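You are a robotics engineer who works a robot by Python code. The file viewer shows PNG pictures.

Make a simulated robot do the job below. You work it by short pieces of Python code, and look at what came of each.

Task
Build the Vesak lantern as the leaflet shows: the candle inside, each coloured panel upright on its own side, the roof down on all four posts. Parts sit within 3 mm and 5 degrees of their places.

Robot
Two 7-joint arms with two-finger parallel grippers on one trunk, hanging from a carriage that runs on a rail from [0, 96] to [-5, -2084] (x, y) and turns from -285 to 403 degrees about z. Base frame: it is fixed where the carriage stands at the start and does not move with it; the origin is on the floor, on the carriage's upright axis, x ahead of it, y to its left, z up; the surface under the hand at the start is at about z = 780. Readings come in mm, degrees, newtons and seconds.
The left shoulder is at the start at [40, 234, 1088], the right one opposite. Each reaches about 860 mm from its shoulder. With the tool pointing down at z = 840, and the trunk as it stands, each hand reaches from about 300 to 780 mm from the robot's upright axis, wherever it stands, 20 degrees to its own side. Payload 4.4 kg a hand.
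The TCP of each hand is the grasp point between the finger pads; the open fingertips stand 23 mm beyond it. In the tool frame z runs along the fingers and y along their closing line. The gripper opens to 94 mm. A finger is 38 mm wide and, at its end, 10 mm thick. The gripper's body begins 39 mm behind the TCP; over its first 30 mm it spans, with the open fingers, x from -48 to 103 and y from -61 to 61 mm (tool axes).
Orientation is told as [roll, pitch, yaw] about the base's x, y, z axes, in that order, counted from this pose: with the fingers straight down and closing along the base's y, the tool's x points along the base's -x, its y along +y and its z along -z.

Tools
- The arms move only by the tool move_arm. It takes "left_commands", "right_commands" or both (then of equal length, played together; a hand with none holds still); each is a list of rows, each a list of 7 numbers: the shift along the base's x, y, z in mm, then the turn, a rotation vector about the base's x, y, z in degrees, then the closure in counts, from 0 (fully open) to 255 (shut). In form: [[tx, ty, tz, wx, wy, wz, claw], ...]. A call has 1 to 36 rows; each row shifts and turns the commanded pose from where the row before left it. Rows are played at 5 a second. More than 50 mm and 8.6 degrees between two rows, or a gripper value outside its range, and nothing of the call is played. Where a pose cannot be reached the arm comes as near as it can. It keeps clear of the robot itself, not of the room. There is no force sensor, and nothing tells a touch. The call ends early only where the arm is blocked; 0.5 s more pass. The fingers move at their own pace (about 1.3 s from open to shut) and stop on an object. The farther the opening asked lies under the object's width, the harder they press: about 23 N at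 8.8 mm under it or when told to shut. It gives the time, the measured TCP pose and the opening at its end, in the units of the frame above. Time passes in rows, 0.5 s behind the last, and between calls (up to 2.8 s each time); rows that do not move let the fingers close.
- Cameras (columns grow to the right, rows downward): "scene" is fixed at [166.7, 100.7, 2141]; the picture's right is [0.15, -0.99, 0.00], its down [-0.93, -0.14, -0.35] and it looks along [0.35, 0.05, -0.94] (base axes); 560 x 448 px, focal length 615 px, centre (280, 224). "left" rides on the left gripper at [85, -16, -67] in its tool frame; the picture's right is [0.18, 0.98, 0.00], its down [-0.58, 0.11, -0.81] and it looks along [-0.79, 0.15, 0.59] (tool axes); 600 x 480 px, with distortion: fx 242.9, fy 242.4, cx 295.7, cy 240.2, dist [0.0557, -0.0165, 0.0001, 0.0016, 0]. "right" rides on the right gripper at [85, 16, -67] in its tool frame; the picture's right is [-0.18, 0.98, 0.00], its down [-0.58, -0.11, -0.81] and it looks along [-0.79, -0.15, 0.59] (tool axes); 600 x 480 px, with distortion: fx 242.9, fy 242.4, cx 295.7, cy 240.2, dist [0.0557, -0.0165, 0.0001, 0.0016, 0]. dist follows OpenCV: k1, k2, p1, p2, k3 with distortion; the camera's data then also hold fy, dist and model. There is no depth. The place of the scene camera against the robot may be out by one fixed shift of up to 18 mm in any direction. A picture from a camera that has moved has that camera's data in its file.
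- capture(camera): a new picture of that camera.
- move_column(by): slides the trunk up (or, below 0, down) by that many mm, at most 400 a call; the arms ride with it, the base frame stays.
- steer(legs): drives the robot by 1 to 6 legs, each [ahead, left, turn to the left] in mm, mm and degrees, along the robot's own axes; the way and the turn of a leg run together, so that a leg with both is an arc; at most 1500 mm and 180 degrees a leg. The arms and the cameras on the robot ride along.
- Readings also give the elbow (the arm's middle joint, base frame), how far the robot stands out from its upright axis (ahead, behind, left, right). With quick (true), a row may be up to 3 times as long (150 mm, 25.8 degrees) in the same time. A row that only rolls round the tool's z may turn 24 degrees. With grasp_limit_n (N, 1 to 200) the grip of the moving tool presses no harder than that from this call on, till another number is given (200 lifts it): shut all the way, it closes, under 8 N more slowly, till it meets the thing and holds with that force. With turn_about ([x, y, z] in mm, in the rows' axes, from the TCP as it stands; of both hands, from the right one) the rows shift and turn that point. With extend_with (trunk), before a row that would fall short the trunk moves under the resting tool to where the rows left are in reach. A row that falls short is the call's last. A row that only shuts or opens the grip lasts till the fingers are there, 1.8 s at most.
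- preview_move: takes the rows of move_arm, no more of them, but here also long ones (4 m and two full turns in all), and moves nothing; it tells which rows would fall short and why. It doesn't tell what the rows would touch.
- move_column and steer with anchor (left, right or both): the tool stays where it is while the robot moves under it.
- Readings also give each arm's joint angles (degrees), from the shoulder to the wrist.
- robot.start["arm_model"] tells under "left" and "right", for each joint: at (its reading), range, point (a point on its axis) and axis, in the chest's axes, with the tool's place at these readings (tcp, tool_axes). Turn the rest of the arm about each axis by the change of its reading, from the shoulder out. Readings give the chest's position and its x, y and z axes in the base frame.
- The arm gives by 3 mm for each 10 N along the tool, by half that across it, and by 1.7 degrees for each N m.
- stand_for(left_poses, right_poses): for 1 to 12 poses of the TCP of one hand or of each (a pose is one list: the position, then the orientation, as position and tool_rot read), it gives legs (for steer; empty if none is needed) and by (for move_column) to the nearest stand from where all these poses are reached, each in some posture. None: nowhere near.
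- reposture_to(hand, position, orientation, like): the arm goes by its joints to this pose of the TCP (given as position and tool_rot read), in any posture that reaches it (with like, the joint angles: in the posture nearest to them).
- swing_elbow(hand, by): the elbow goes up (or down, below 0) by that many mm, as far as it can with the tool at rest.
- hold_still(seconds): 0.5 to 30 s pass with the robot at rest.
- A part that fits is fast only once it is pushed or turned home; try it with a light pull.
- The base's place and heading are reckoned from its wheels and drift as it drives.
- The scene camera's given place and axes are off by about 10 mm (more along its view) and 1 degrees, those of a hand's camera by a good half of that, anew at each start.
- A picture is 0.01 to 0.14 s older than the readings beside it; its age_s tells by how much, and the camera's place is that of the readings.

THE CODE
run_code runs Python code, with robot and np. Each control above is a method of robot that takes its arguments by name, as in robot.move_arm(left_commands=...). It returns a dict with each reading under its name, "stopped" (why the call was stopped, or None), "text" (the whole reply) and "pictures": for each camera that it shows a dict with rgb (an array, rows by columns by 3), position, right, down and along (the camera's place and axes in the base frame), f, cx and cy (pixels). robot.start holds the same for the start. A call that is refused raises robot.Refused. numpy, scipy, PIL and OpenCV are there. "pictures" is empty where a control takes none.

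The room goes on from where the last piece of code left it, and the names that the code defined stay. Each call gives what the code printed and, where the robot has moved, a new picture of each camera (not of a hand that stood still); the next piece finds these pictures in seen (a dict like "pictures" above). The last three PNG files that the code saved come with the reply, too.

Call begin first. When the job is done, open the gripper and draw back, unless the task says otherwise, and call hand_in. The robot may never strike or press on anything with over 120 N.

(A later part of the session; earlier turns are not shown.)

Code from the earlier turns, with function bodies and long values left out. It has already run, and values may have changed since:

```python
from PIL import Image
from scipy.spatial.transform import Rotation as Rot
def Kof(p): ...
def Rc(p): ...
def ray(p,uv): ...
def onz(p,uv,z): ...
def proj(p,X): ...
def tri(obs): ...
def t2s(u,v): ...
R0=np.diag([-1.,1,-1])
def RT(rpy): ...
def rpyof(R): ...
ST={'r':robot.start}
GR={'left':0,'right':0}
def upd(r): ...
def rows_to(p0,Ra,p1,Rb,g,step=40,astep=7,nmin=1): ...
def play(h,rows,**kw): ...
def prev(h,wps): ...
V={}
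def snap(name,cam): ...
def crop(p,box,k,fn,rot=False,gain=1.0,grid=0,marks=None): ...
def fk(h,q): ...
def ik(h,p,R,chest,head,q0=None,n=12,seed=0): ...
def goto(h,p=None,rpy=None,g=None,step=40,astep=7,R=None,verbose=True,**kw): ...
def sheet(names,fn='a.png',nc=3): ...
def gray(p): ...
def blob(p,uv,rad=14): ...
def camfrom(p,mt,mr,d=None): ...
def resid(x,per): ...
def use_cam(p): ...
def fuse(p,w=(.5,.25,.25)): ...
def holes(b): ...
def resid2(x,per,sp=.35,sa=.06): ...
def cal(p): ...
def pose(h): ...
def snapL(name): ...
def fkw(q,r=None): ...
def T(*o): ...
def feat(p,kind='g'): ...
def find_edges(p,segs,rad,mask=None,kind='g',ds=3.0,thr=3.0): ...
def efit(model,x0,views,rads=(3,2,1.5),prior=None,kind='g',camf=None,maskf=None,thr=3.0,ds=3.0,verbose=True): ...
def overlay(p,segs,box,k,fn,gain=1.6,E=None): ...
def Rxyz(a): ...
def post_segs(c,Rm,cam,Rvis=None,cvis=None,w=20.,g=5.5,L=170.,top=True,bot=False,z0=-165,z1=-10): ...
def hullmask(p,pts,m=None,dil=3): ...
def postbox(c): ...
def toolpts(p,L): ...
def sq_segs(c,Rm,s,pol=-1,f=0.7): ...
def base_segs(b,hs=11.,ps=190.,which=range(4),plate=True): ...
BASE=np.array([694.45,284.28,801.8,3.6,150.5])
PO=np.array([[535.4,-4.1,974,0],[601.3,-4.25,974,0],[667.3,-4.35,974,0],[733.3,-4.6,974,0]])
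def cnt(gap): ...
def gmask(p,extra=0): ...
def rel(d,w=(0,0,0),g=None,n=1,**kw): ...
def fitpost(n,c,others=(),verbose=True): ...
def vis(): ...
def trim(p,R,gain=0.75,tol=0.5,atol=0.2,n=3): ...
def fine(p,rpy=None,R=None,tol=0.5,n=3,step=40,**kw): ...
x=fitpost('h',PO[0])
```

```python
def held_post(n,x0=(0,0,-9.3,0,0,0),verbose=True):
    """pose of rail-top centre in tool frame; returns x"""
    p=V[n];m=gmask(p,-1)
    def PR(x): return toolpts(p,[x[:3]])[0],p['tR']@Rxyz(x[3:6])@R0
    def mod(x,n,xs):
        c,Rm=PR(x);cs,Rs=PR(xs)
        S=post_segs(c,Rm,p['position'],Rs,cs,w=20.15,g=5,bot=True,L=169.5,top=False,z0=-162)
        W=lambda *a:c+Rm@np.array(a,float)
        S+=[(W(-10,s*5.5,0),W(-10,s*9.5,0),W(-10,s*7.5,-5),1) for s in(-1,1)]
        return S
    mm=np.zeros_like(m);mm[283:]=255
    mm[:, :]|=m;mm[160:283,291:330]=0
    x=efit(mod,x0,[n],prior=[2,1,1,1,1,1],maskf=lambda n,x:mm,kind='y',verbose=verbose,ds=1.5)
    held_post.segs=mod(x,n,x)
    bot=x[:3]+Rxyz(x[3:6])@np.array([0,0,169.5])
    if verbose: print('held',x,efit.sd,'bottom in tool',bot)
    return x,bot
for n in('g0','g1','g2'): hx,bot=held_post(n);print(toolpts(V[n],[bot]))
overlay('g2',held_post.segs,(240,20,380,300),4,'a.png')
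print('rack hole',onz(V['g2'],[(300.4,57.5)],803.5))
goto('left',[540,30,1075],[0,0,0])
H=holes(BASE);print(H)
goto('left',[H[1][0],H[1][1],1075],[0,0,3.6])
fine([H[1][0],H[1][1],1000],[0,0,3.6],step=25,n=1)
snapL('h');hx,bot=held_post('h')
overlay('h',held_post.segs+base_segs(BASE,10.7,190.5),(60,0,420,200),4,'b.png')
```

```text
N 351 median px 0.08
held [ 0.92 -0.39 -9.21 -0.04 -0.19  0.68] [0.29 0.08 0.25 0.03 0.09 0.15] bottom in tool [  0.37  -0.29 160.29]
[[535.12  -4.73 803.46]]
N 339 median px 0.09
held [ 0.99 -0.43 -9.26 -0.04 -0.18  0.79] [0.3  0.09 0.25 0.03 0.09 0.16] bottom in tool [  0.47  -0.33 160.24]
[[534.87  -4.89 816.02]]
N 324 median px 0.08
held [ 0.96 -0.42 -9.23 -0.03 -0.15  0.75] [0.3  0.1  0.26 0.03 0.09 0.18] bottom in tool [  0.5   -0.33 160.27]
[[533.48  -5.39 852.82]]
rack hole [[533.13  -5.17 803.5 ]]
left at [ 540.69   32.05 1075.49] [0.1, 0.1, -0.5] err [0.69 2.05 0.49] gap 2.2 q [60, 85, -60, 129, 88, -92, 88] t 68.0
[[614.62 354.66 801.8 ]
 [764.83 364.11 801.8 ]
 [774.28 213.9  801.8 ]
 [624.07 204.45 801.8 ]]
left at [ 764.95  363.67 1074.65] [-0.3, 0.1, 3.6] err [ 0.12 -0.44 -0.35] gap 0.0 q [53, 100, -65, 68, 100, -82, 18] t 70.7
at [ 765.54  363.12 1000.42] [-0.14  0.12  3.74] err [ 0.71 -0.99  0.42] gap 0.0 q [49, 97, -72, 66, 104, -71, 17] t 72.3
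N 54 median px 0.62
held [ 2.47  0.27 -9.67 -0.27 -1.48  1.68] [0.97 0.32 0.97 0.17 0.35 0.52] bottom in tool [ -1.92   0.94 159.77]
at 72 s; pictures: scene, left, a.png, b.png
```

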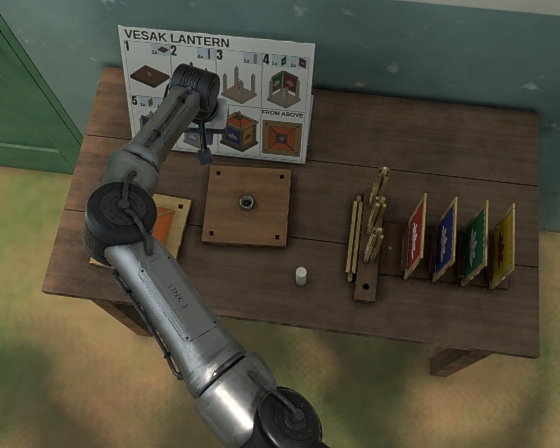

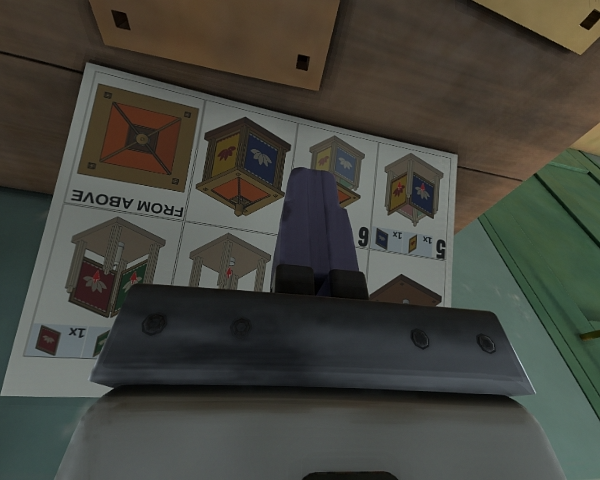

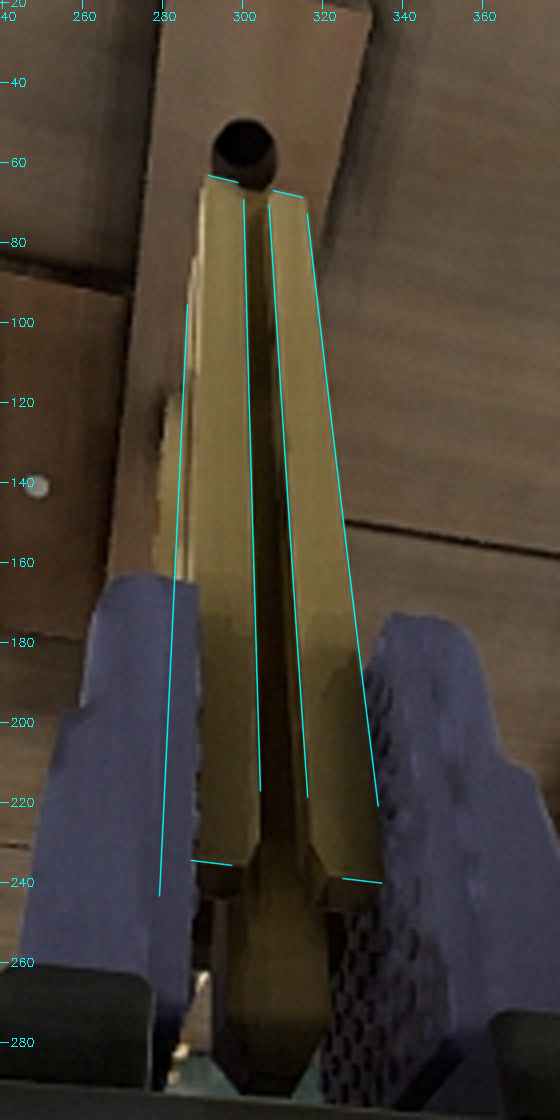

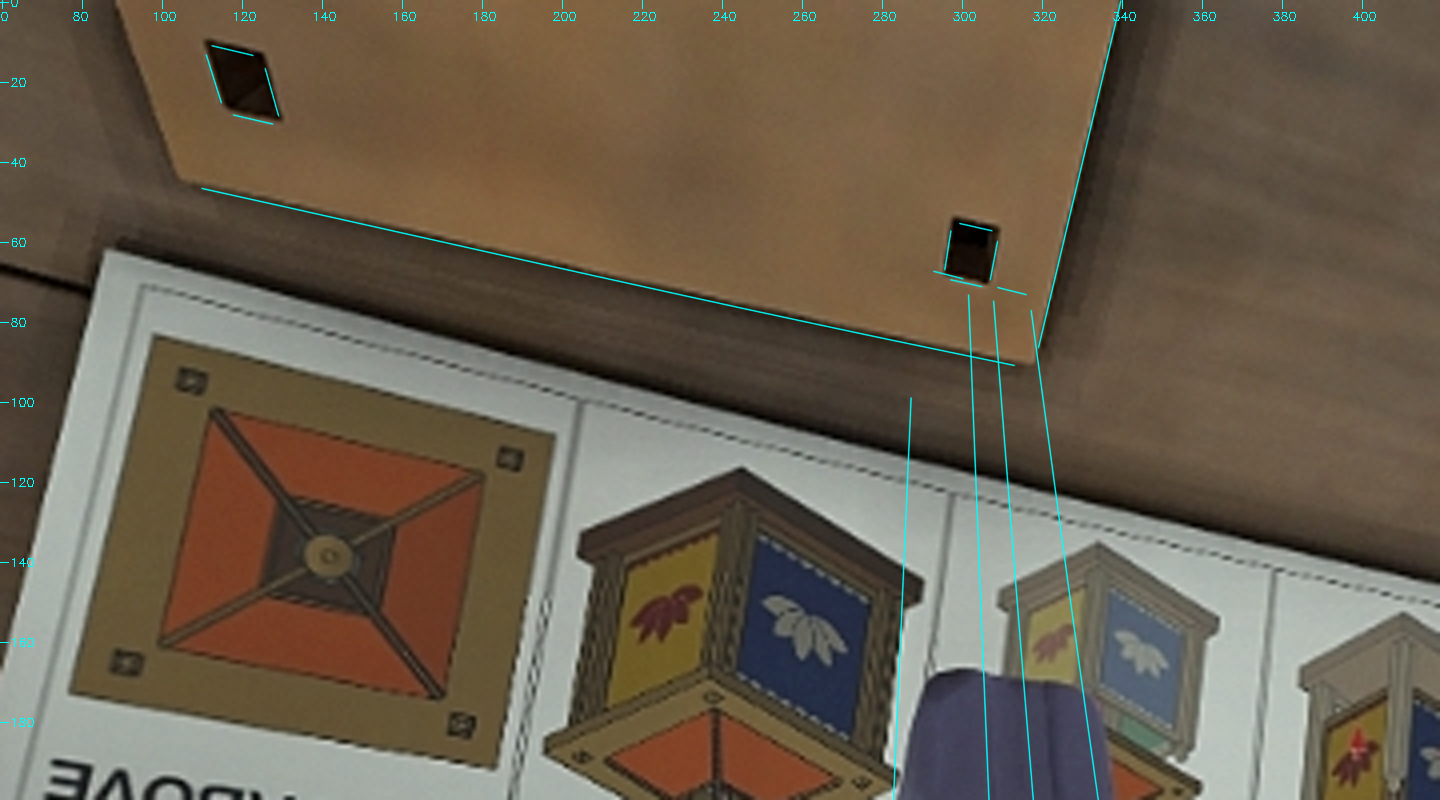

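```python
goto('left',[765,363,1060],[0,0,3.6],g=0)
views=[([640,110,1020],[0,20,-90]),([620,60,1060],[0,25,0]),([540,60,1040],[0,15,0])]
print(prev('left',views))
for i,(P,a) in enumerate(views):
    goto('left',P,a); snapL('f%d'%i)
crop('f0',(130,60,450,260),4,'a.png',grid=20,gain=1.7)
crop('f1',(200,20,380,300),4,'b.png',grid=20,gain=1.7)
crop('f2',(200,20,380,300),4,'c.png',grid=20,gain=1.7)
```

```text
left at [ 764.93  362.68 1059.14] [0.1, -0.4, 3.4] err [-0.07 -0.32 -0.86] gap 85.2 q [51, 100, -66, 69, 101, -79, 18] t 73.7
every row is in reach
left at [ 642.99  108.8  1019.82] [0.2, 20.4, -90.0] err [ 2.99 -1.2  -0.18] gap 93.8 q [49, 82, -58, 108, 75, -102, -20] t 77.1
left at [ 618.08   60.31 1060.76] [0.0, 24.8, 0.1] err [-1.92  0.31  0.76] gap 93.8 q [49, 80, -50, 100, 106, -101, 65] t 80.0
left at [ 538.36   59.97 1037.02] [0.1, 15.1, -0.1] err [-1.64 -0.03 -2.98] gap 93.8 q [43, 88, -52, 122, 99, -86, 77] t 81.2
at 81 s; pictures: scene, left, a.png, b.png, c.png
```

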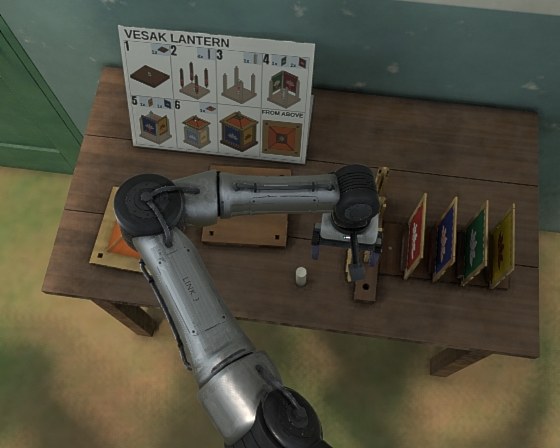

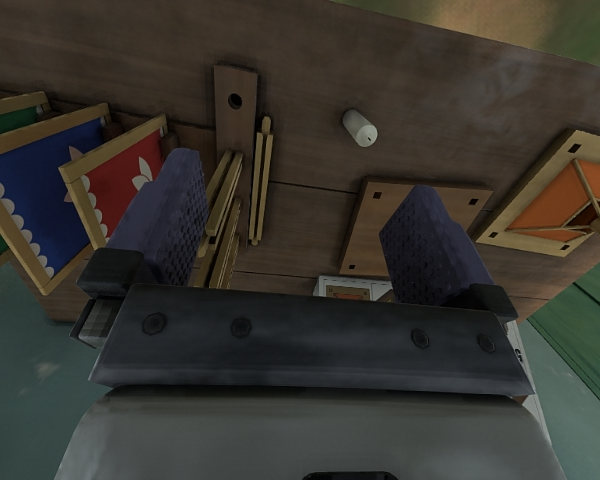

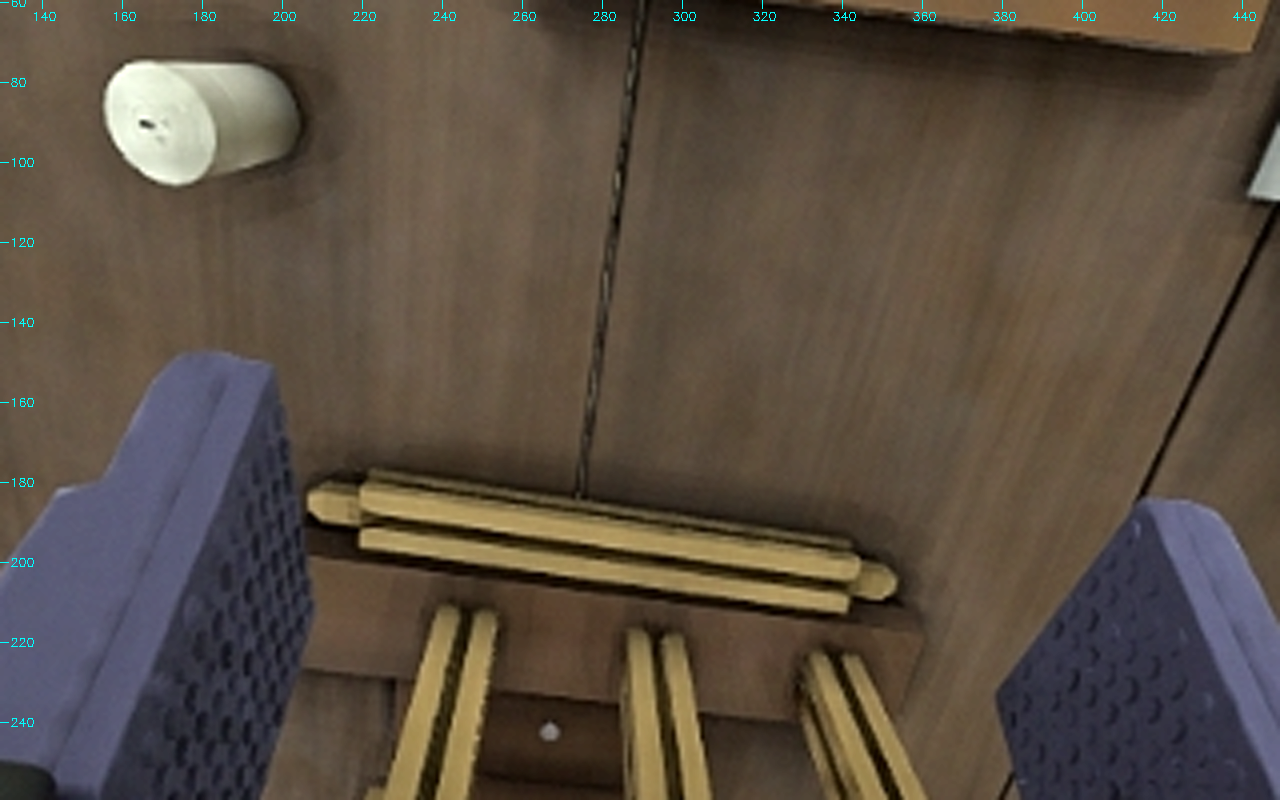

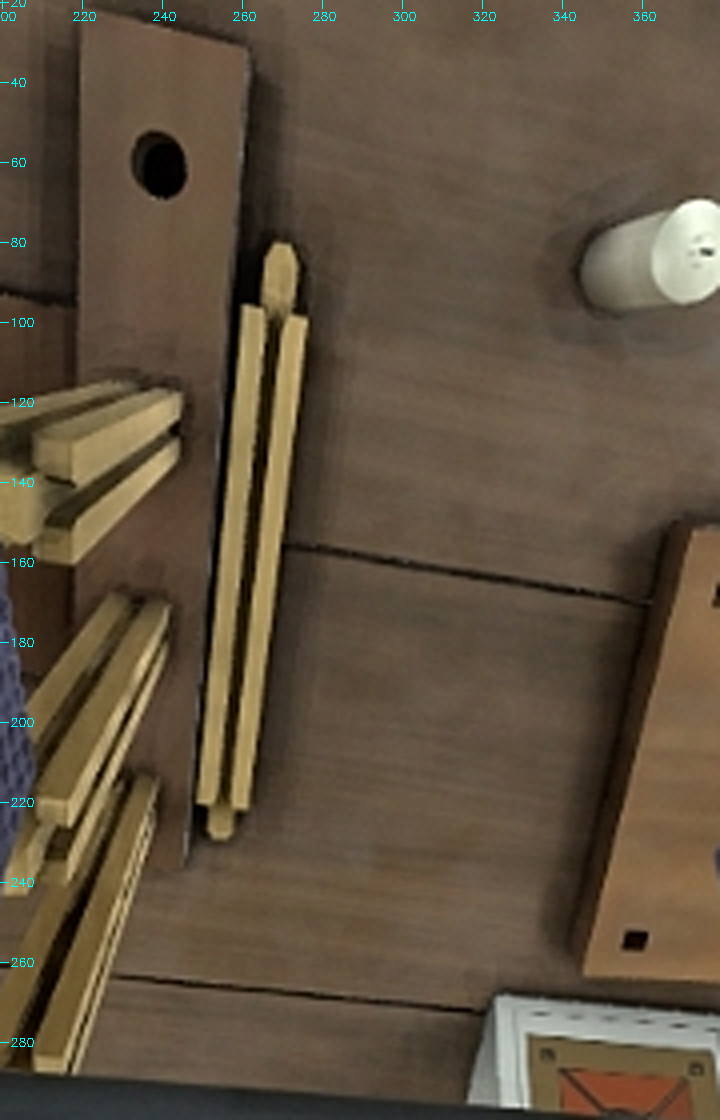

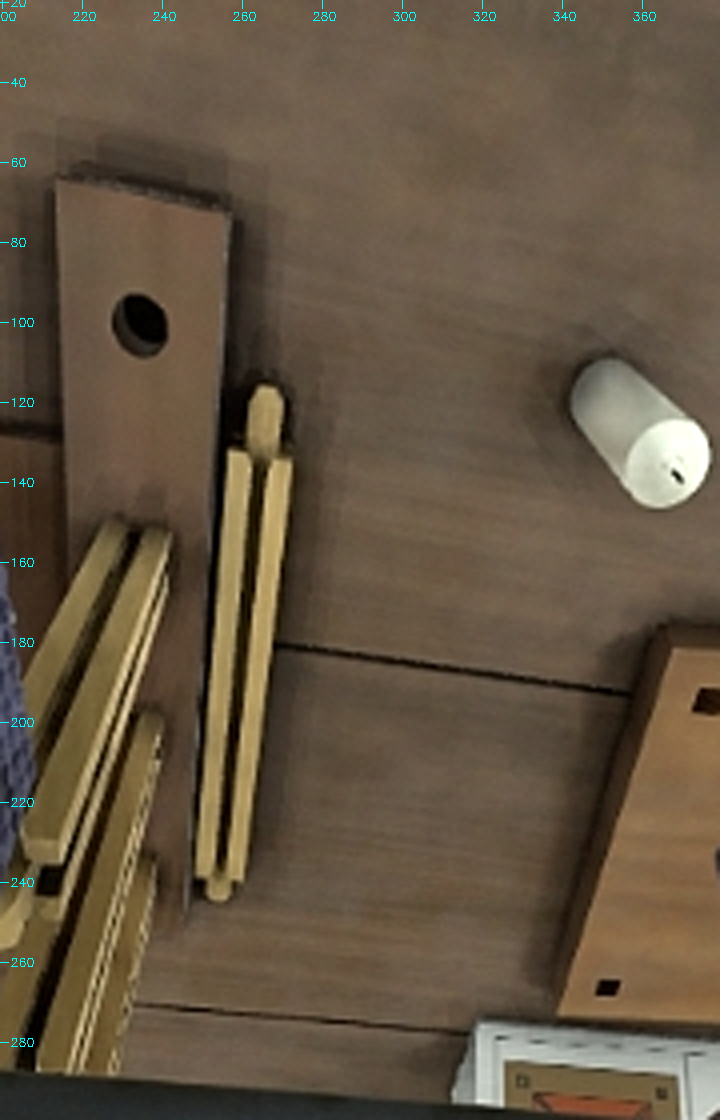

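```python
def chk(lo,hi):
    g=ST['r']['left_finger_gap']
    if not lo<g<hi: raise RuntimeError('grip lost? gap %s'%g)
def grab_post(c,others=(),zt=962):
    goto('left',[c[0],c[1],1040],[0,0,c[3]],g=cnt(44),verbose=False)
    fine([c[0],c[1],1015],[0,0,c[3]],n=1,step=25)
    snapL('h');x=fitpost('h',c,others)
    assert np.linalg.norm(x[:2]-c[:2])<3
    fine([x[0],x[1],zt],[0,0,c[3]],step=20,n=1)
    for i in range(2):
        snapL('h');x=fitpost('h',[x[0],x[1],973.2,c[3]],verbose=False);d=x[:2]-V['h']['tp'][:2];print('off',d,x)
        if abs(d[1])<0.6 and abs(d[0])<1.2: break
        rel((d[0]*.8,d[1]*.8,0))
    rel((0,0,0),g=255);chk(17,22)
    snapL('g0')
    rel((0,0,12),n=3);rel((0,0,28),n=3);chk(17,22)
    snapL('g2');return held_post('g2',(0,0,zt-973.2,0,0,0))
goto('left',[601,-4,1060],[0,0,0],g=cnt(44))
hx,bot=grab_post(PO[1],PO[2:])
overlay('g2',held_post.segs,(240,20,380,300),4,'a.png')
```

```text
left at [ 602.26   -3.83 1062.74] [0.2, -0.2, -0.2] err [1.26 0.17 2.74] gap 44.3 q [55, 76, -53, 115, 83, -96, 81] t 82.4
at [ 601.34   -4.12 1014.96] [ 0.03 -0.17  0.34] err [ 0.04  0.13 -0.04] gap 44.3 q [50, 75, -55, 114, 79, -90, 81] t 84.4
N 119 median px 0.13
post [601.05  -4.51 973.97  -0.5 ] [0.21 0.07 0.6  0.29]
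at [601.61  -5.74 962.47] [ 0.08 -0.16 -0.16] err [ 0.56 -1.23  0.47] gap 44.3 q [45, 73, -58, 111, 75, -84, 80] t 86.0
off [-0.67  0.81] [601.25  -4.64 973.03  -0.28]
rel -> [601.57  -5.67 962.43] [ 0.08 -0.16 -0.16] gap 44.3
off [-0.61  0.62] [601.26  -4.72 973.    -0.19]
rel -> [601.08  -4.5  962.21] [ 0.08 -0.15 -0.17] gap 44.3
rel -> [601.07  -4.68 962.21] [ 0.01 -0.16 -0.17] gap 19.5
rel -> [601.23  -5.75 974.04] [ 0.02 -0.17 -0.19] gap 19.5
rel -> [ 601.45   -5.48 1001.2 ] [ 0.01 -0.16 -0.14] gap 19.5
N 298 median px 0.08
held [  0.79  -0.57 -11.06  -0.07   0.02   0.66] [0.4  0.11 0.32 0.04 0.11 0.19] bottom in tool [  0.84  -0.37 158.44]
at 90 s; pictures: scene, left, a.png
```

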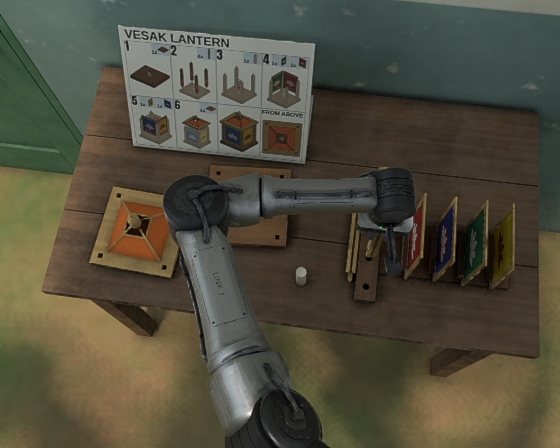

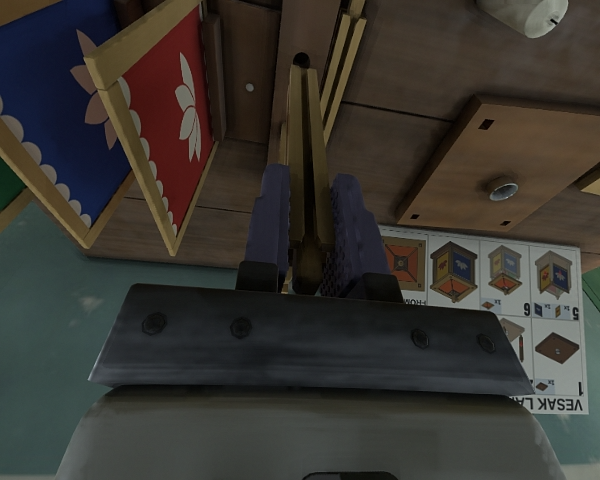

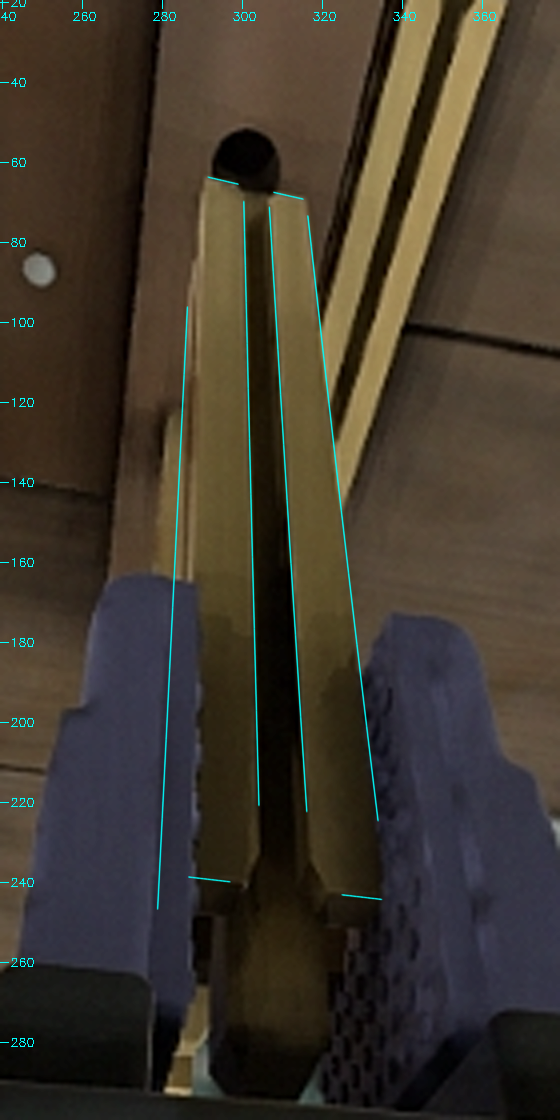

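```python
def carry(wps,lo,hi,step=18,astep=4):
    for P,a in wps:
        goto('left',P,a,step=step,astep=astep);chk(lo,hi)
carry([([601,-4,1025],[0,0,0]),([610,100,1025],[0,0,0]),([H[1][0],H[1][1],1025],[0,0,3.6])],17,22)
fine([H[1][0]+.8,H[1][1]+.4,985],[0,0,3.6],step=15,n=1);chk(17,22)
def fitbase(n,extra=None,verbose=True,b0=None,prior=(3,3,.7,.3)):
    p=V[n];m=gmask(p);b0=BASE if b0 is None else b0
    if extra is not None:
        for e in extra: m=hullmask(p,e,m,2)
    x=efit(lambda x,n,xs:base_segs([*x,150.5],10.74,190.5),b0[:4],[n],rads=(4,2.5,1.5),prior=prior,maskf=lambda n,x:m,ds=1.5,verbose=verbose)
    if verbose: print('base',x,efit.sd)
    return np.r_[x,150.5]
def heldbox(p,hx): return toolpts(p,[hx[:3]+Rxyz(hx[3:6])@np.array([a,b,z]) for a in(-10,10) for b in(-10,10) for z in(0,100,172)])
def post_err(j,placed=(),verbose=True):
    global hx,bot
    p=snapL('h');hx,bot=held_post('h',hx,verbose=verbose)
    b=fitbase('h',[heldbox(p,hx)]+[postbox(holes(BASE)[k]) for k in placed],verbose=verbose)
    B=toolpts(p,[bot])[0];Rm=p['tR']@Rxyz(hx[3:6])@R0
    e=holes(b)[j]-B
    print('hole - post shoulder',e,'post rpy',Rot.from_matrix(Rm).as_euler('xyz',degrees=True),'base yaw',b[3])
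    post_err.b=b
    return e,Rm
e,Rm=post_err(1)
overlay('h',held_post.segs+base_segs(post_err.b,10.7,190.5),(60,0,420,200),4,'b.png')
```

```text
left at [ 599.12   -3.82 1025.92] [0.1, 0.0, -0.2] err [-1.88  0.18  0.92] gap 19.5 q [50, 75, -54, 114, 80, -91, 81] t 90.6
left at [ 611.25  100.01 1024.95] [-0.1, 0.3, -0.1] err [ 1.25  0.01 -0.05] gap 19.5 q [43, 93, -55, 116, 87, -78, 70] t 92.3
left at [ 764.88  362.6  1022.85] [0.0, 0.0, 3.7] err [ 0.05 -1.51 -2.15] gap 19.5 q [40, 99, -63, 68, 106, -71, 17] t 96.2
at [765.74 365.84 986.39] [ 0.07 -0.09  3.74] err [0.12 1.33 1.39] gap 19.5 q [38, 96, -66, 65, 107, -67, 16] t 97.5
N 313 median px 0.09
held [  1.32  -0.66 -11.47  -0.1   -0.08   0.57] [0.4  0.11 0.32 0.04 0.11 0.19] bottom in tool [  1.08  -0.37 158.03]
N 179 median px 0.07
base [694.07 285.06 801.4    3.67] [0.07 0.07 0.16 0.03]
hole - post shoulder [ -0.66  -0.77 -26.98] post rpy [ 0.17 -0.21  3.18] base yaw 3.6741463245840307
at 98 s; pictures: scene, left, b.png
```

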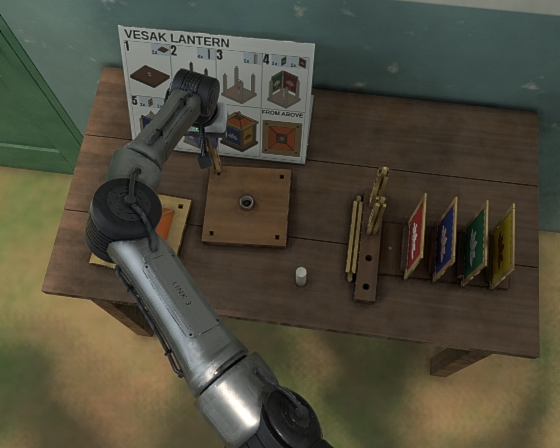

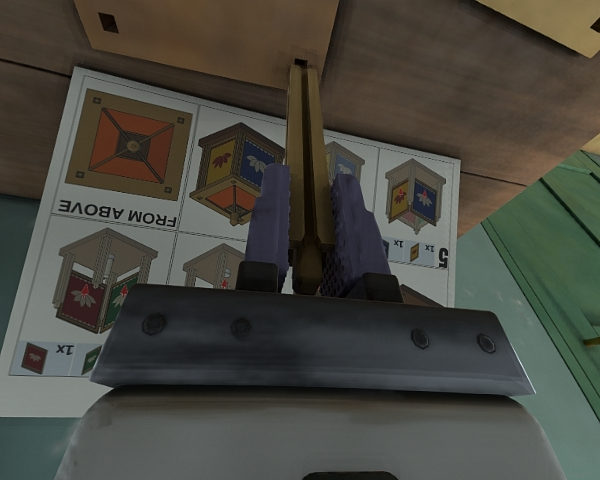

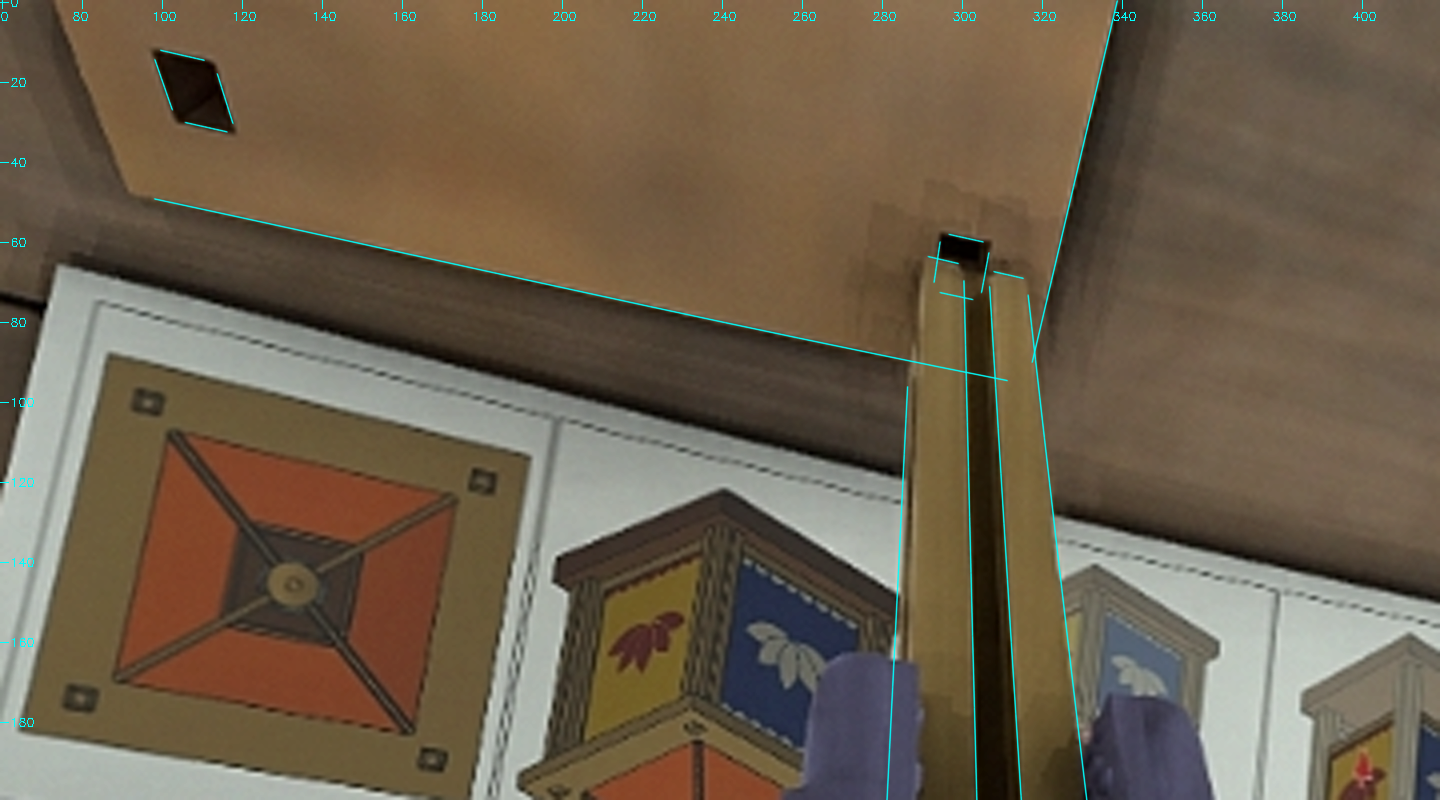

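```python
rel((e[0]*.9,e[1]*.9,-7),n=2)
e,Rm=post_err(1,verbose=False)
if np.abs(e[:2]).max()>0.6:
    rel((e[0]*.8,e[1]*.8,0));e,Rm=post_err(1,verbose=False)
rel((0,0,-10),n=4);e,Rm=post_err(1,verbose=False);print(hx,post_err.b)
overlay('h',held_post.segs+base_segs(post_err.b,10.7,190.5),(240,20,380,300),4,'b.png')
```

```text
rel -> [764.65 364.88 978.93] [ 0.01 -0.18  3.7 ] gap 19.5
hole - post shoulder [ -0.07  -0.84 -19.14] post rpy [ 0.09 -0.22  3.03] base yaw 3.678218774400032
rel -> [764.45 363.98 979.61] [ 0.03 -0.12  3.66] gap 19.5
hole - post shoulder [ -0.21   0.31 -20.28] post rpy [ 0.12 -0.21  3.09] base yaw 3.632172082422663
rel -> [765.18 363.93 969.51] [-0.02  0.04  3.78] gap 19.5
hole - post shoulder [ 0.37  0.37 -9.84] post rpy [ 0.11 -0.02  3.08] base yaw 3.756711994680772
[  1.28  -0.67 -11.45  -0.1   -0.09   0.69] [694.14 283.89 801.46   3.76 150.5 ]
at 100 s; pictures: scene, left, b.png
```

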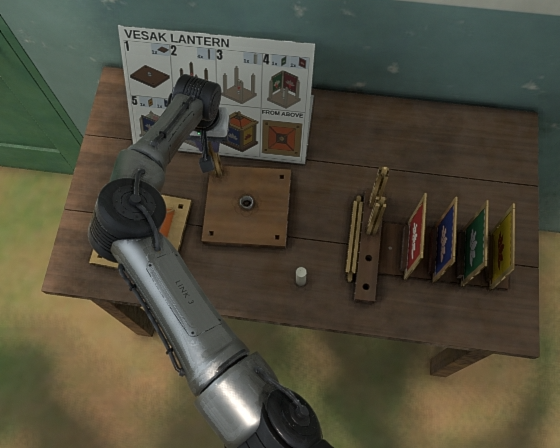

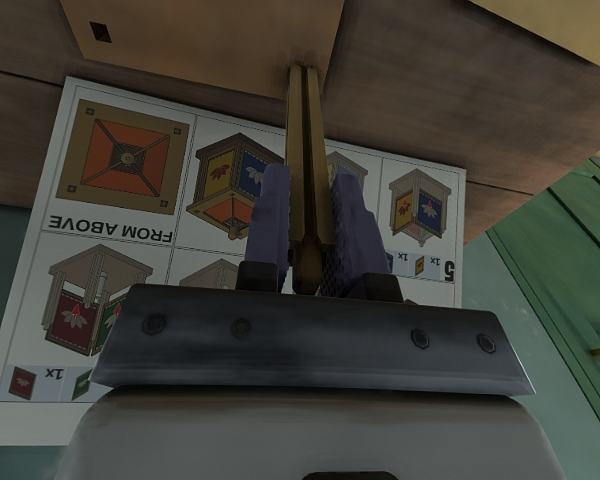

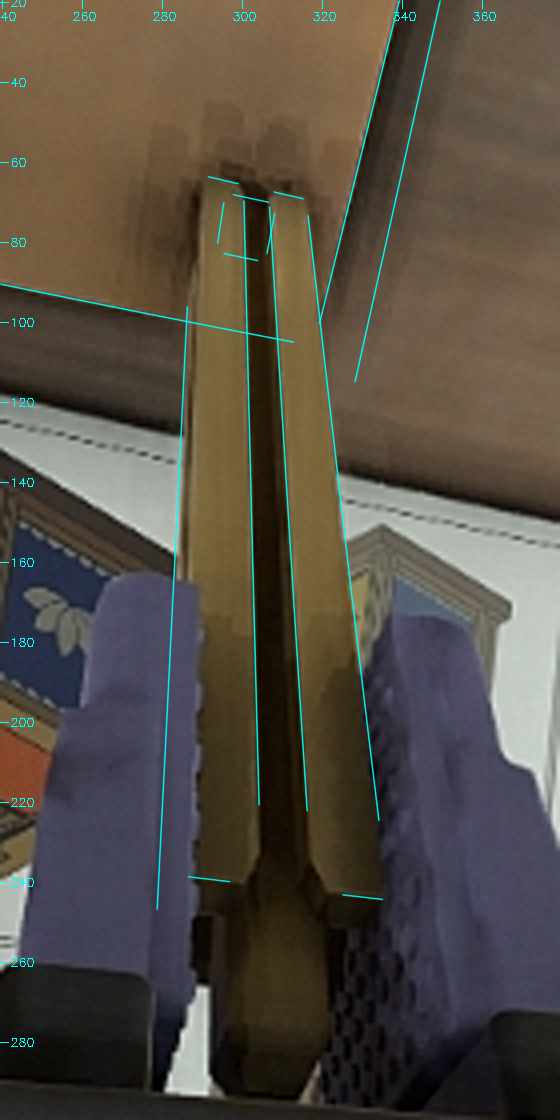

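```python
rel((0,0,-8),n=4);e,Rm=post_err(1,verbose=False);print(hx[:3])
rel((0,0,-3),n=2);e,Rm=post_err(1,verbose=False);print(hx[:3])
rel((0,0,-2),n=2);e,Rm=post_err(1,verbose=False);print(hx[:3],post_err.b)
overlay('h',held_post.segs+base_segs(post_err.b,10.7,190.5),(240,20,380,300),4,'b.png')
```

```text
rel -> [764.65 363.86 962.02] [-0.12  0.12  3.76] gap 19.5
hole - post shoulder [-1.32 -0.26 -4.02] post rpy [ 0.32 -1.05  2.62] base yaw 3.727792595873809
[  2.83  -1.18 -12.87]
rel -> [765.48 364.56 961.99] [-0.21  0.14  3.73] gap 19.5
hole - post shoulder [-1.84 -0.44 -5.01] post rpy [ 0.31 -1.22  2.7 ] base yaw 3.650989191923341
[  3.66  -1.4  -13.71]
rel -> [765.55 364.67 961.2 ] [-0.19 -0.05  3.78] gap 19.5
hole - post shoulder [-1.56 -0.3  -4.87] post rpy [ 0.28 -0.92  2.53] base yaw 3.6492936975254096
[  3.46  -1.39 -13.66] [693.19 283.93 800.6    3.65 150.5 ]
at 102 s; pictures: scene, left, b.png
```

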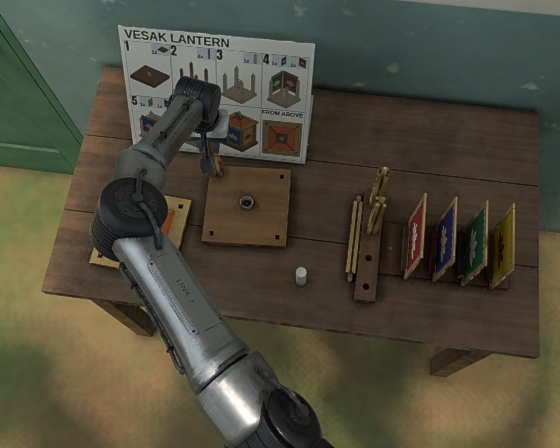

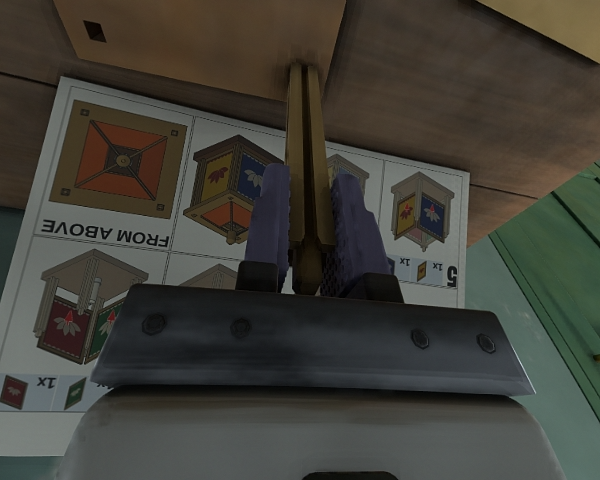

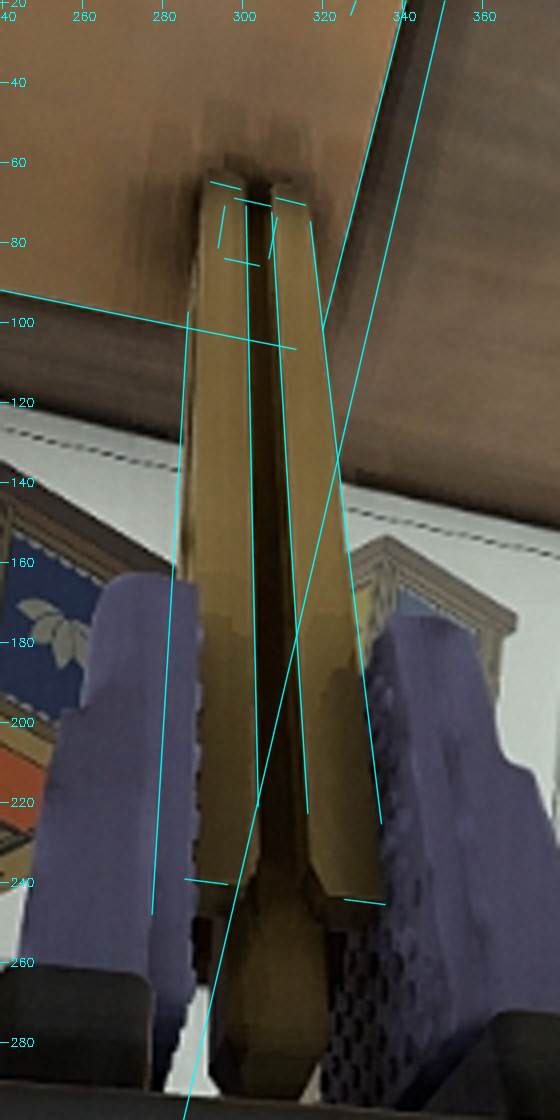

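```python
rel((0,0,4),n=2)
rel((0,0,0),g=cnt(44))
rel((0,0,65),n=3)
views=[([720,330,1040],[0,15,3.6]),([690,250,1000],[0,0,45]),([740,250,900],[0,-20,80])]
print(prev('left',views))
goto('left',*views[0],g=0);snapL('q0')
goto('left',*views[1]);snapL('q1')
sheet(['q0','q1'],nc=2)
```

```text
rel -> [765.83 364.19 962.12] [-0.02 -0.24  3.79] gap 19.5
rel -> [764.8  363.8  960.68] [ 0.06 -0.25  3.75] gap 43.8
rel -> [ 765.76  363.02 1025.5 ] [ 0.07 -0.27  3.7 ] gap 43.8
every row is in reach
left at [ 719.31  331.41 1039.51] [-0.2, 15.2, 3.6] err [-0.69  1.41 -0.49] gap 93.8 q [38, 99, -59, 72, 109, -87, 21] t 106.2
left at [689.92 249.94 999.84] [0.1, 0.1, 45.0] err [-0.08 -0.06 -0.16] gap 93.8 q [38, 102, -64, 96, 98, -64, 85] t 108.1
at 108 s; pictures: scene, left, a.png
```

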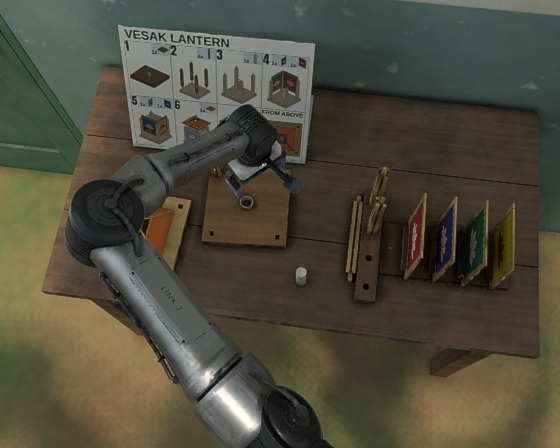

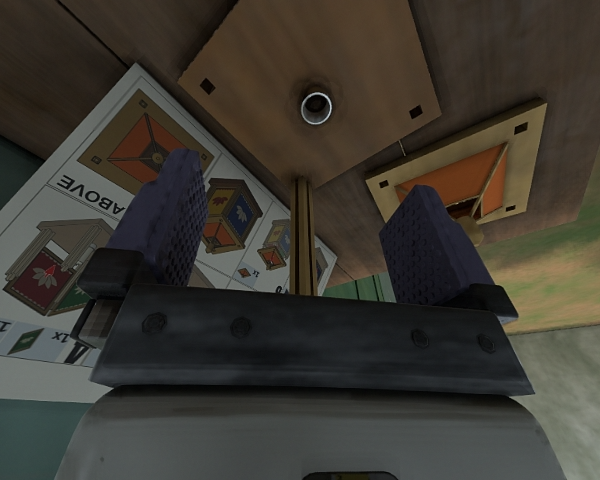

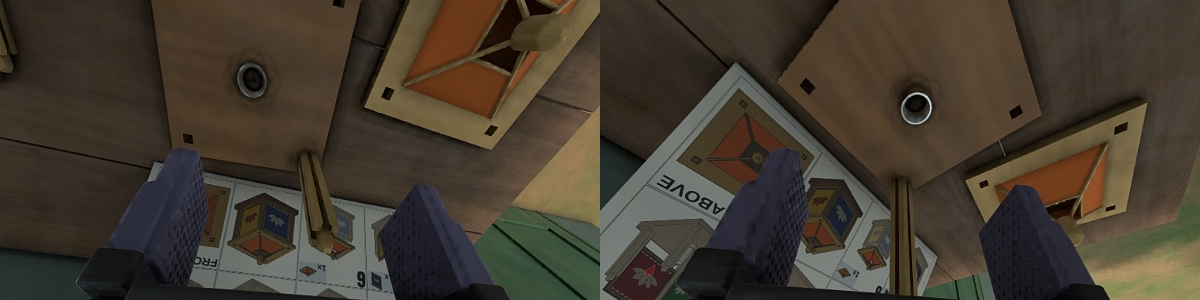

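```python
def fitpost_multi(c,views,others=(),verbose=True,L=169.5):
    masks={}
    for n in views:
        m=gmask(V[n])
        for o in others: m=hullmask(V[n],postbox(o),m,2)
        masks[n]=m
    def mod(x,n,xs):
        Rm=Rxyz([x[4],x[5],x[3]]);Rs=Rxyz([xs[4],xs[5],xs[3]])
        return post_segs(x[:3],Rm,V[n]['position'],Rs,xs[:3],w=20.15,g=5,bot=False,L=L,z0=-155)
    x=efit(mod,[*c[:4],0,0],views,prior=[3,3,3,2,1,1],maskf=lambda n,x:masks[n],kind='y',ds=1.5,verbose=verbose)
    fitpost_multi.mod=mod
    if verbose: print('post',x,efit.sd,'foot',x[:3]-Rxyz([x[4],x[5],x[3]])[:,2]*L)
    return x
for n in('q0','q1'): b=fitbase(n,[postbox(H[1])])
x=fitpost_multi([*H[1][:2],971.5,3.6],['q0','q1'])
a=overlay('q0',fitpost_multi.mod(x,'q0',x),(285,135,355,270),8,None)
b=crop('q1',(270,150,340,285),8,None,gain=1.6,grid=20)
Image.fromarray(np.hstack([a,b])).save('a.png')
def rect_segs(c,Rm,a,b,pol=1,f=.95):
    S=[]
    for n,t,h,l in(((1,0,0),(0,1,0),a/2,b/2),((-1,0,0),(0,1,0),a/2,b/2),((0,1,0),(1,0,0),b/2,a/2),((0,-1,0),(1,0,0),b/2,a/2)):
        n=np.array(n,float);t=np.array(t,float);S.append((c+Rm@(n*h-t*l*f),c+Rm@(n*h+t*l*f),c,pol))
    return S
print('rack hole');T(('f1',(239.2,60.6)),('f2',(234.5,100.8)),('g2',(0,0))) if 0 else T(('f1',(239.2,60.6)),('f2',(234.5,100.8)))
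print('rack corners');T(('f1',(261.8,30.8)),('f2',(257.3,72.3)),('p5',(318.8,81.5)),('p3',(222.5,146.5)))
T(('f1',(246.5,236)),('f0',(359.5,217.5)),('p2',(340.5,161)),('p4',(339,215)))
```

```text
N 291 median px 0.06
base [694.08 283.5  801.48   3.64] [0.07 0.03 0.1  0.04]
N 399 median px 0.08
base [694.47 283.96 802.04   3.63] [0.03 0.04 0.07 0.02]
N 598 median px 0.09
post [764.83 363.68 971.81   3.22  -0.07   0.12] [0.11 0.11 0.53 0.27 0.07 0.08] foot [764.49 363.46 802.31]
rack hole
[535.08  -4.98 795.87] [0.22 0.22]
rack corners
[505.42  17.71 802.89] [0.7  2.82 0.35 2.84]
[763.63  17.77 799.72] [0.64 1.04 1.38 1.84]
at 108 s; pictures: a.png
```

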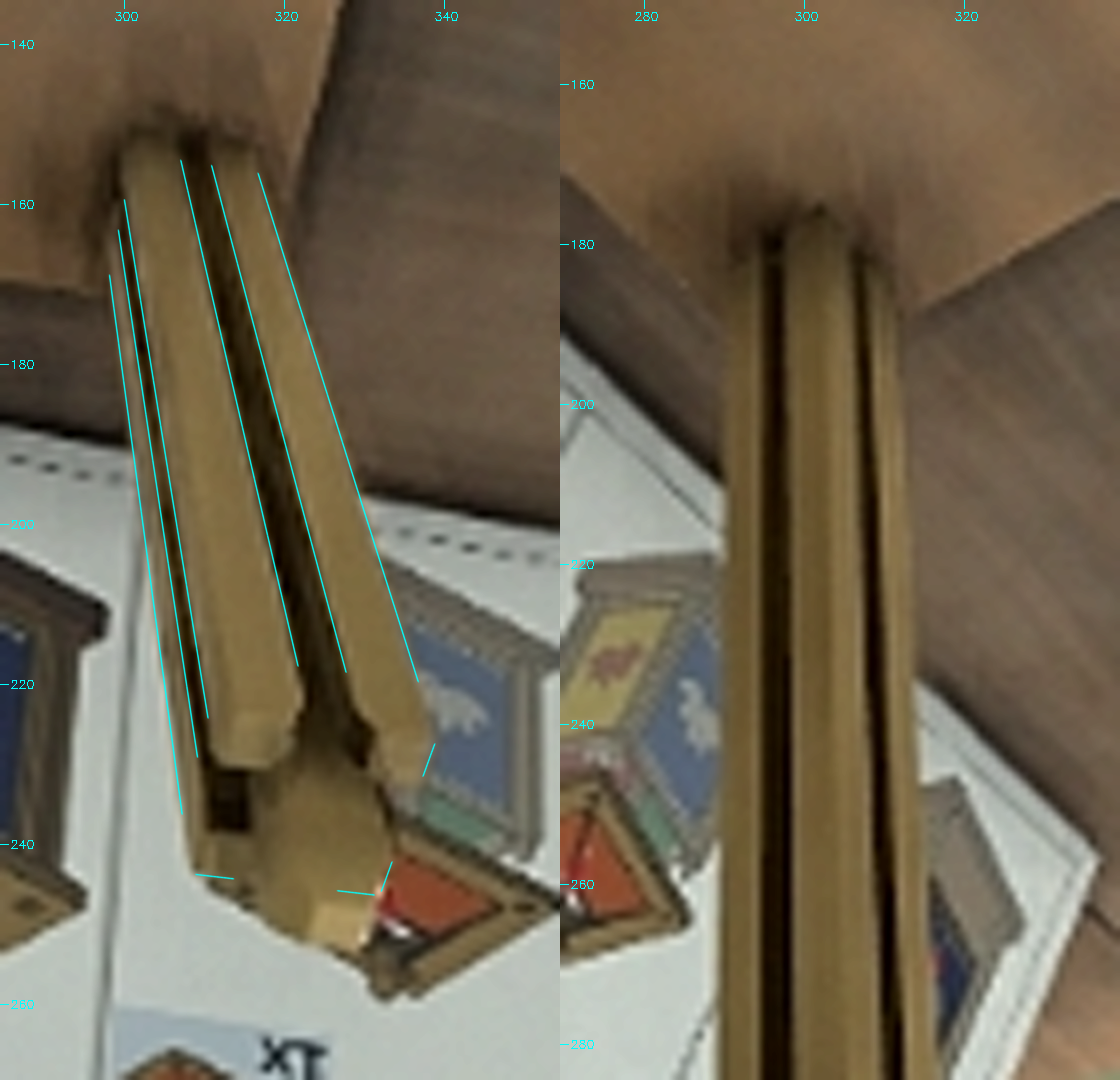

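```python
BASE=np.array([694.35,284.0,801.8,3.63,150.5]);H=holes(BASE)
PLACED=[1]
def post_err(j,verbose=False,refit=False):
    p=snapL('h')
    h2,b2=held_post('h',hx,verbose=False)
    b=fitbase('h',[heldbox(p,hx)]+[postbox(H[k]) for k in PLACED],verbose=verbose)
    B=toolpts(p,[bot])[0];Rm=p['tR']@Rxyz(hx[3:6])@R0
    e=holes(b)[j]-B
    print('hole - shoulder',e,'tool rpy',rpyof(p['tR']),'base',b[:4],'shift in hand',b2-bot)
    post_err.b=b
    return e
def hover_post(j,via):
    q=pose('left')[0]
    carry([([q[0],q[1],1025],[0,0,0])]+via+[([H[j][0],H[j][1],1020],[0,0,3.65])],17,22)
    fine([H[j][0]+bot[0],H[j][1]-bot[1],801.8+bot[2]+26],[0,0,3.65],step=15,n=1);chk(17,22)
    e=post_err(j);assert np.abs(e[:2]).max()<4
    rel((e[0]*.8,e[1]*.8,-20-e[2]-2*(e[2]+20)*0 if 0 else e[2]+20),n=2)
    for i in range(3):
        e=post_err(j)
        if np.abs(e[:2]).max()<0.7: break
        rel((e[0]*.7,e[1]*.7,0))
    return e
def seat_post(j,e):
    rel((0,0,e[2]+9),n=4);e=post_err(j)
    assert e[2]>-11 and np.abs(e[:2]).max()<2
    rel((0,0,e[2]-3.5),n=6);e=post_err(j)
    assert e[2]>-3
    rel((0,0,2.5),n=1);rel((0,0,0),g=cnt(44));rel((0,0,70),n=3);PLACED.append(j)
goto('left',[680,150,1050],[0,0,20],g=cnt(44))
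hx,bot=grab_post(PO[2],PO[3:])
e=hover_post(2,[([675,90,1025],[0,0,0])])
overlay('h',held_post.segs+base_segs(post_err.b,10.7,190.5),(200,0,560,200),4,'b.png')
```

```text
left at [ 680.23  150.85 1049.76] [0.1, -0.3, 19.7] err [ 0.23  0.85 -0.24] gap 44.7 q [42, 94, -52, 103, 91, -80, 74] t 109.3
at [ 666.67   -4.04 1015.43] [ 0.27 -0.27  0.21] err [-0.63  0.31  0.43] gap 44.7 q [51, 71, -53, 100, 78, -92, 71] t 112.3
N 108 median px 0.12
post [667.6   -4.94 973.54  -0.42] [0.21 0.08 0.58 0.34]
at [666.88  -4.51 961.26] [-0.    0.06 -0.29] err [-0.72  0.43 -0.74] gap 44.7 q [46, 69, -55, 98, 75, -86, 69] t 114.0
off [-0.02 -0.33] [666.86  -4.39 973.75  -0.49]
rel -> [667.17  -4.36 961.18] [-0.05  0.12 -0.28] gap 19.7
rel -> [667.84  -3.72 974.24] [-0.11  0.07 -0.29] gap 19.7
rel -> [ 667.56   -2.03 1003.28] [ 0.03  0.09 -0.33] gap 19.7
N 301 median px 0.09
held [  0.56  -0.51 -12.83  -0.12  -0.2    0.56] [0.38 0.1  0.3  0.04 0.11 0.17] bottom in tool [ -0.03  -0.17 156.67]
left at [ 666.83   -3.18 1024.62] [-0.1, 0.1, 0.2] err [-0.73 -1.14 -0.38] gap 19.7 q [51, 71, -52, 100, 79, -93, 70] t 118.0
left at [ 675.59   89.46 1023.67] [-0.1, 0.1, 0.2] err [ 0.59 -0.54 -1.33] gap 19.7 q [44, 85, -51, 103, 85, -84, 62] t 119.6
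left at [ 773.63  213.52 1020.33] [-0.1, -0.5, 3.2] err [-0.58 -0.14  0.33] gap 19.7 q [42, 87, -50, 77, 90, -81, 38] t 121.7
at [774.57 213.58 984.57] [-0.09 -0.06  3.73] err [ 0.39 -0.25  0.1 ] gap 19.7 q [39, 85, -52, 75, 90, -77, 37] t 122.9
hole - shoulder [ -1.81   0.68 -25.54] tool rpy [-0.08 -0.05  3.74] base [693.48 284.51 802.32   3.63] shift in hand [-0.06  0.08  0.08]
rel -> [774.18 214.8  979.05] [-0.09 -0.08  3.8 ] gap 19.7
hole - shoulder [ -0.51  -0.2  -19.5 ] tool rpy [-0.08 -0.07  3.8 ] base [693.94 284.69 802.66   3.66] shift in hand [-0.02  0.07  0.08]
at 124 s; pictures: scene, left, b.png
```

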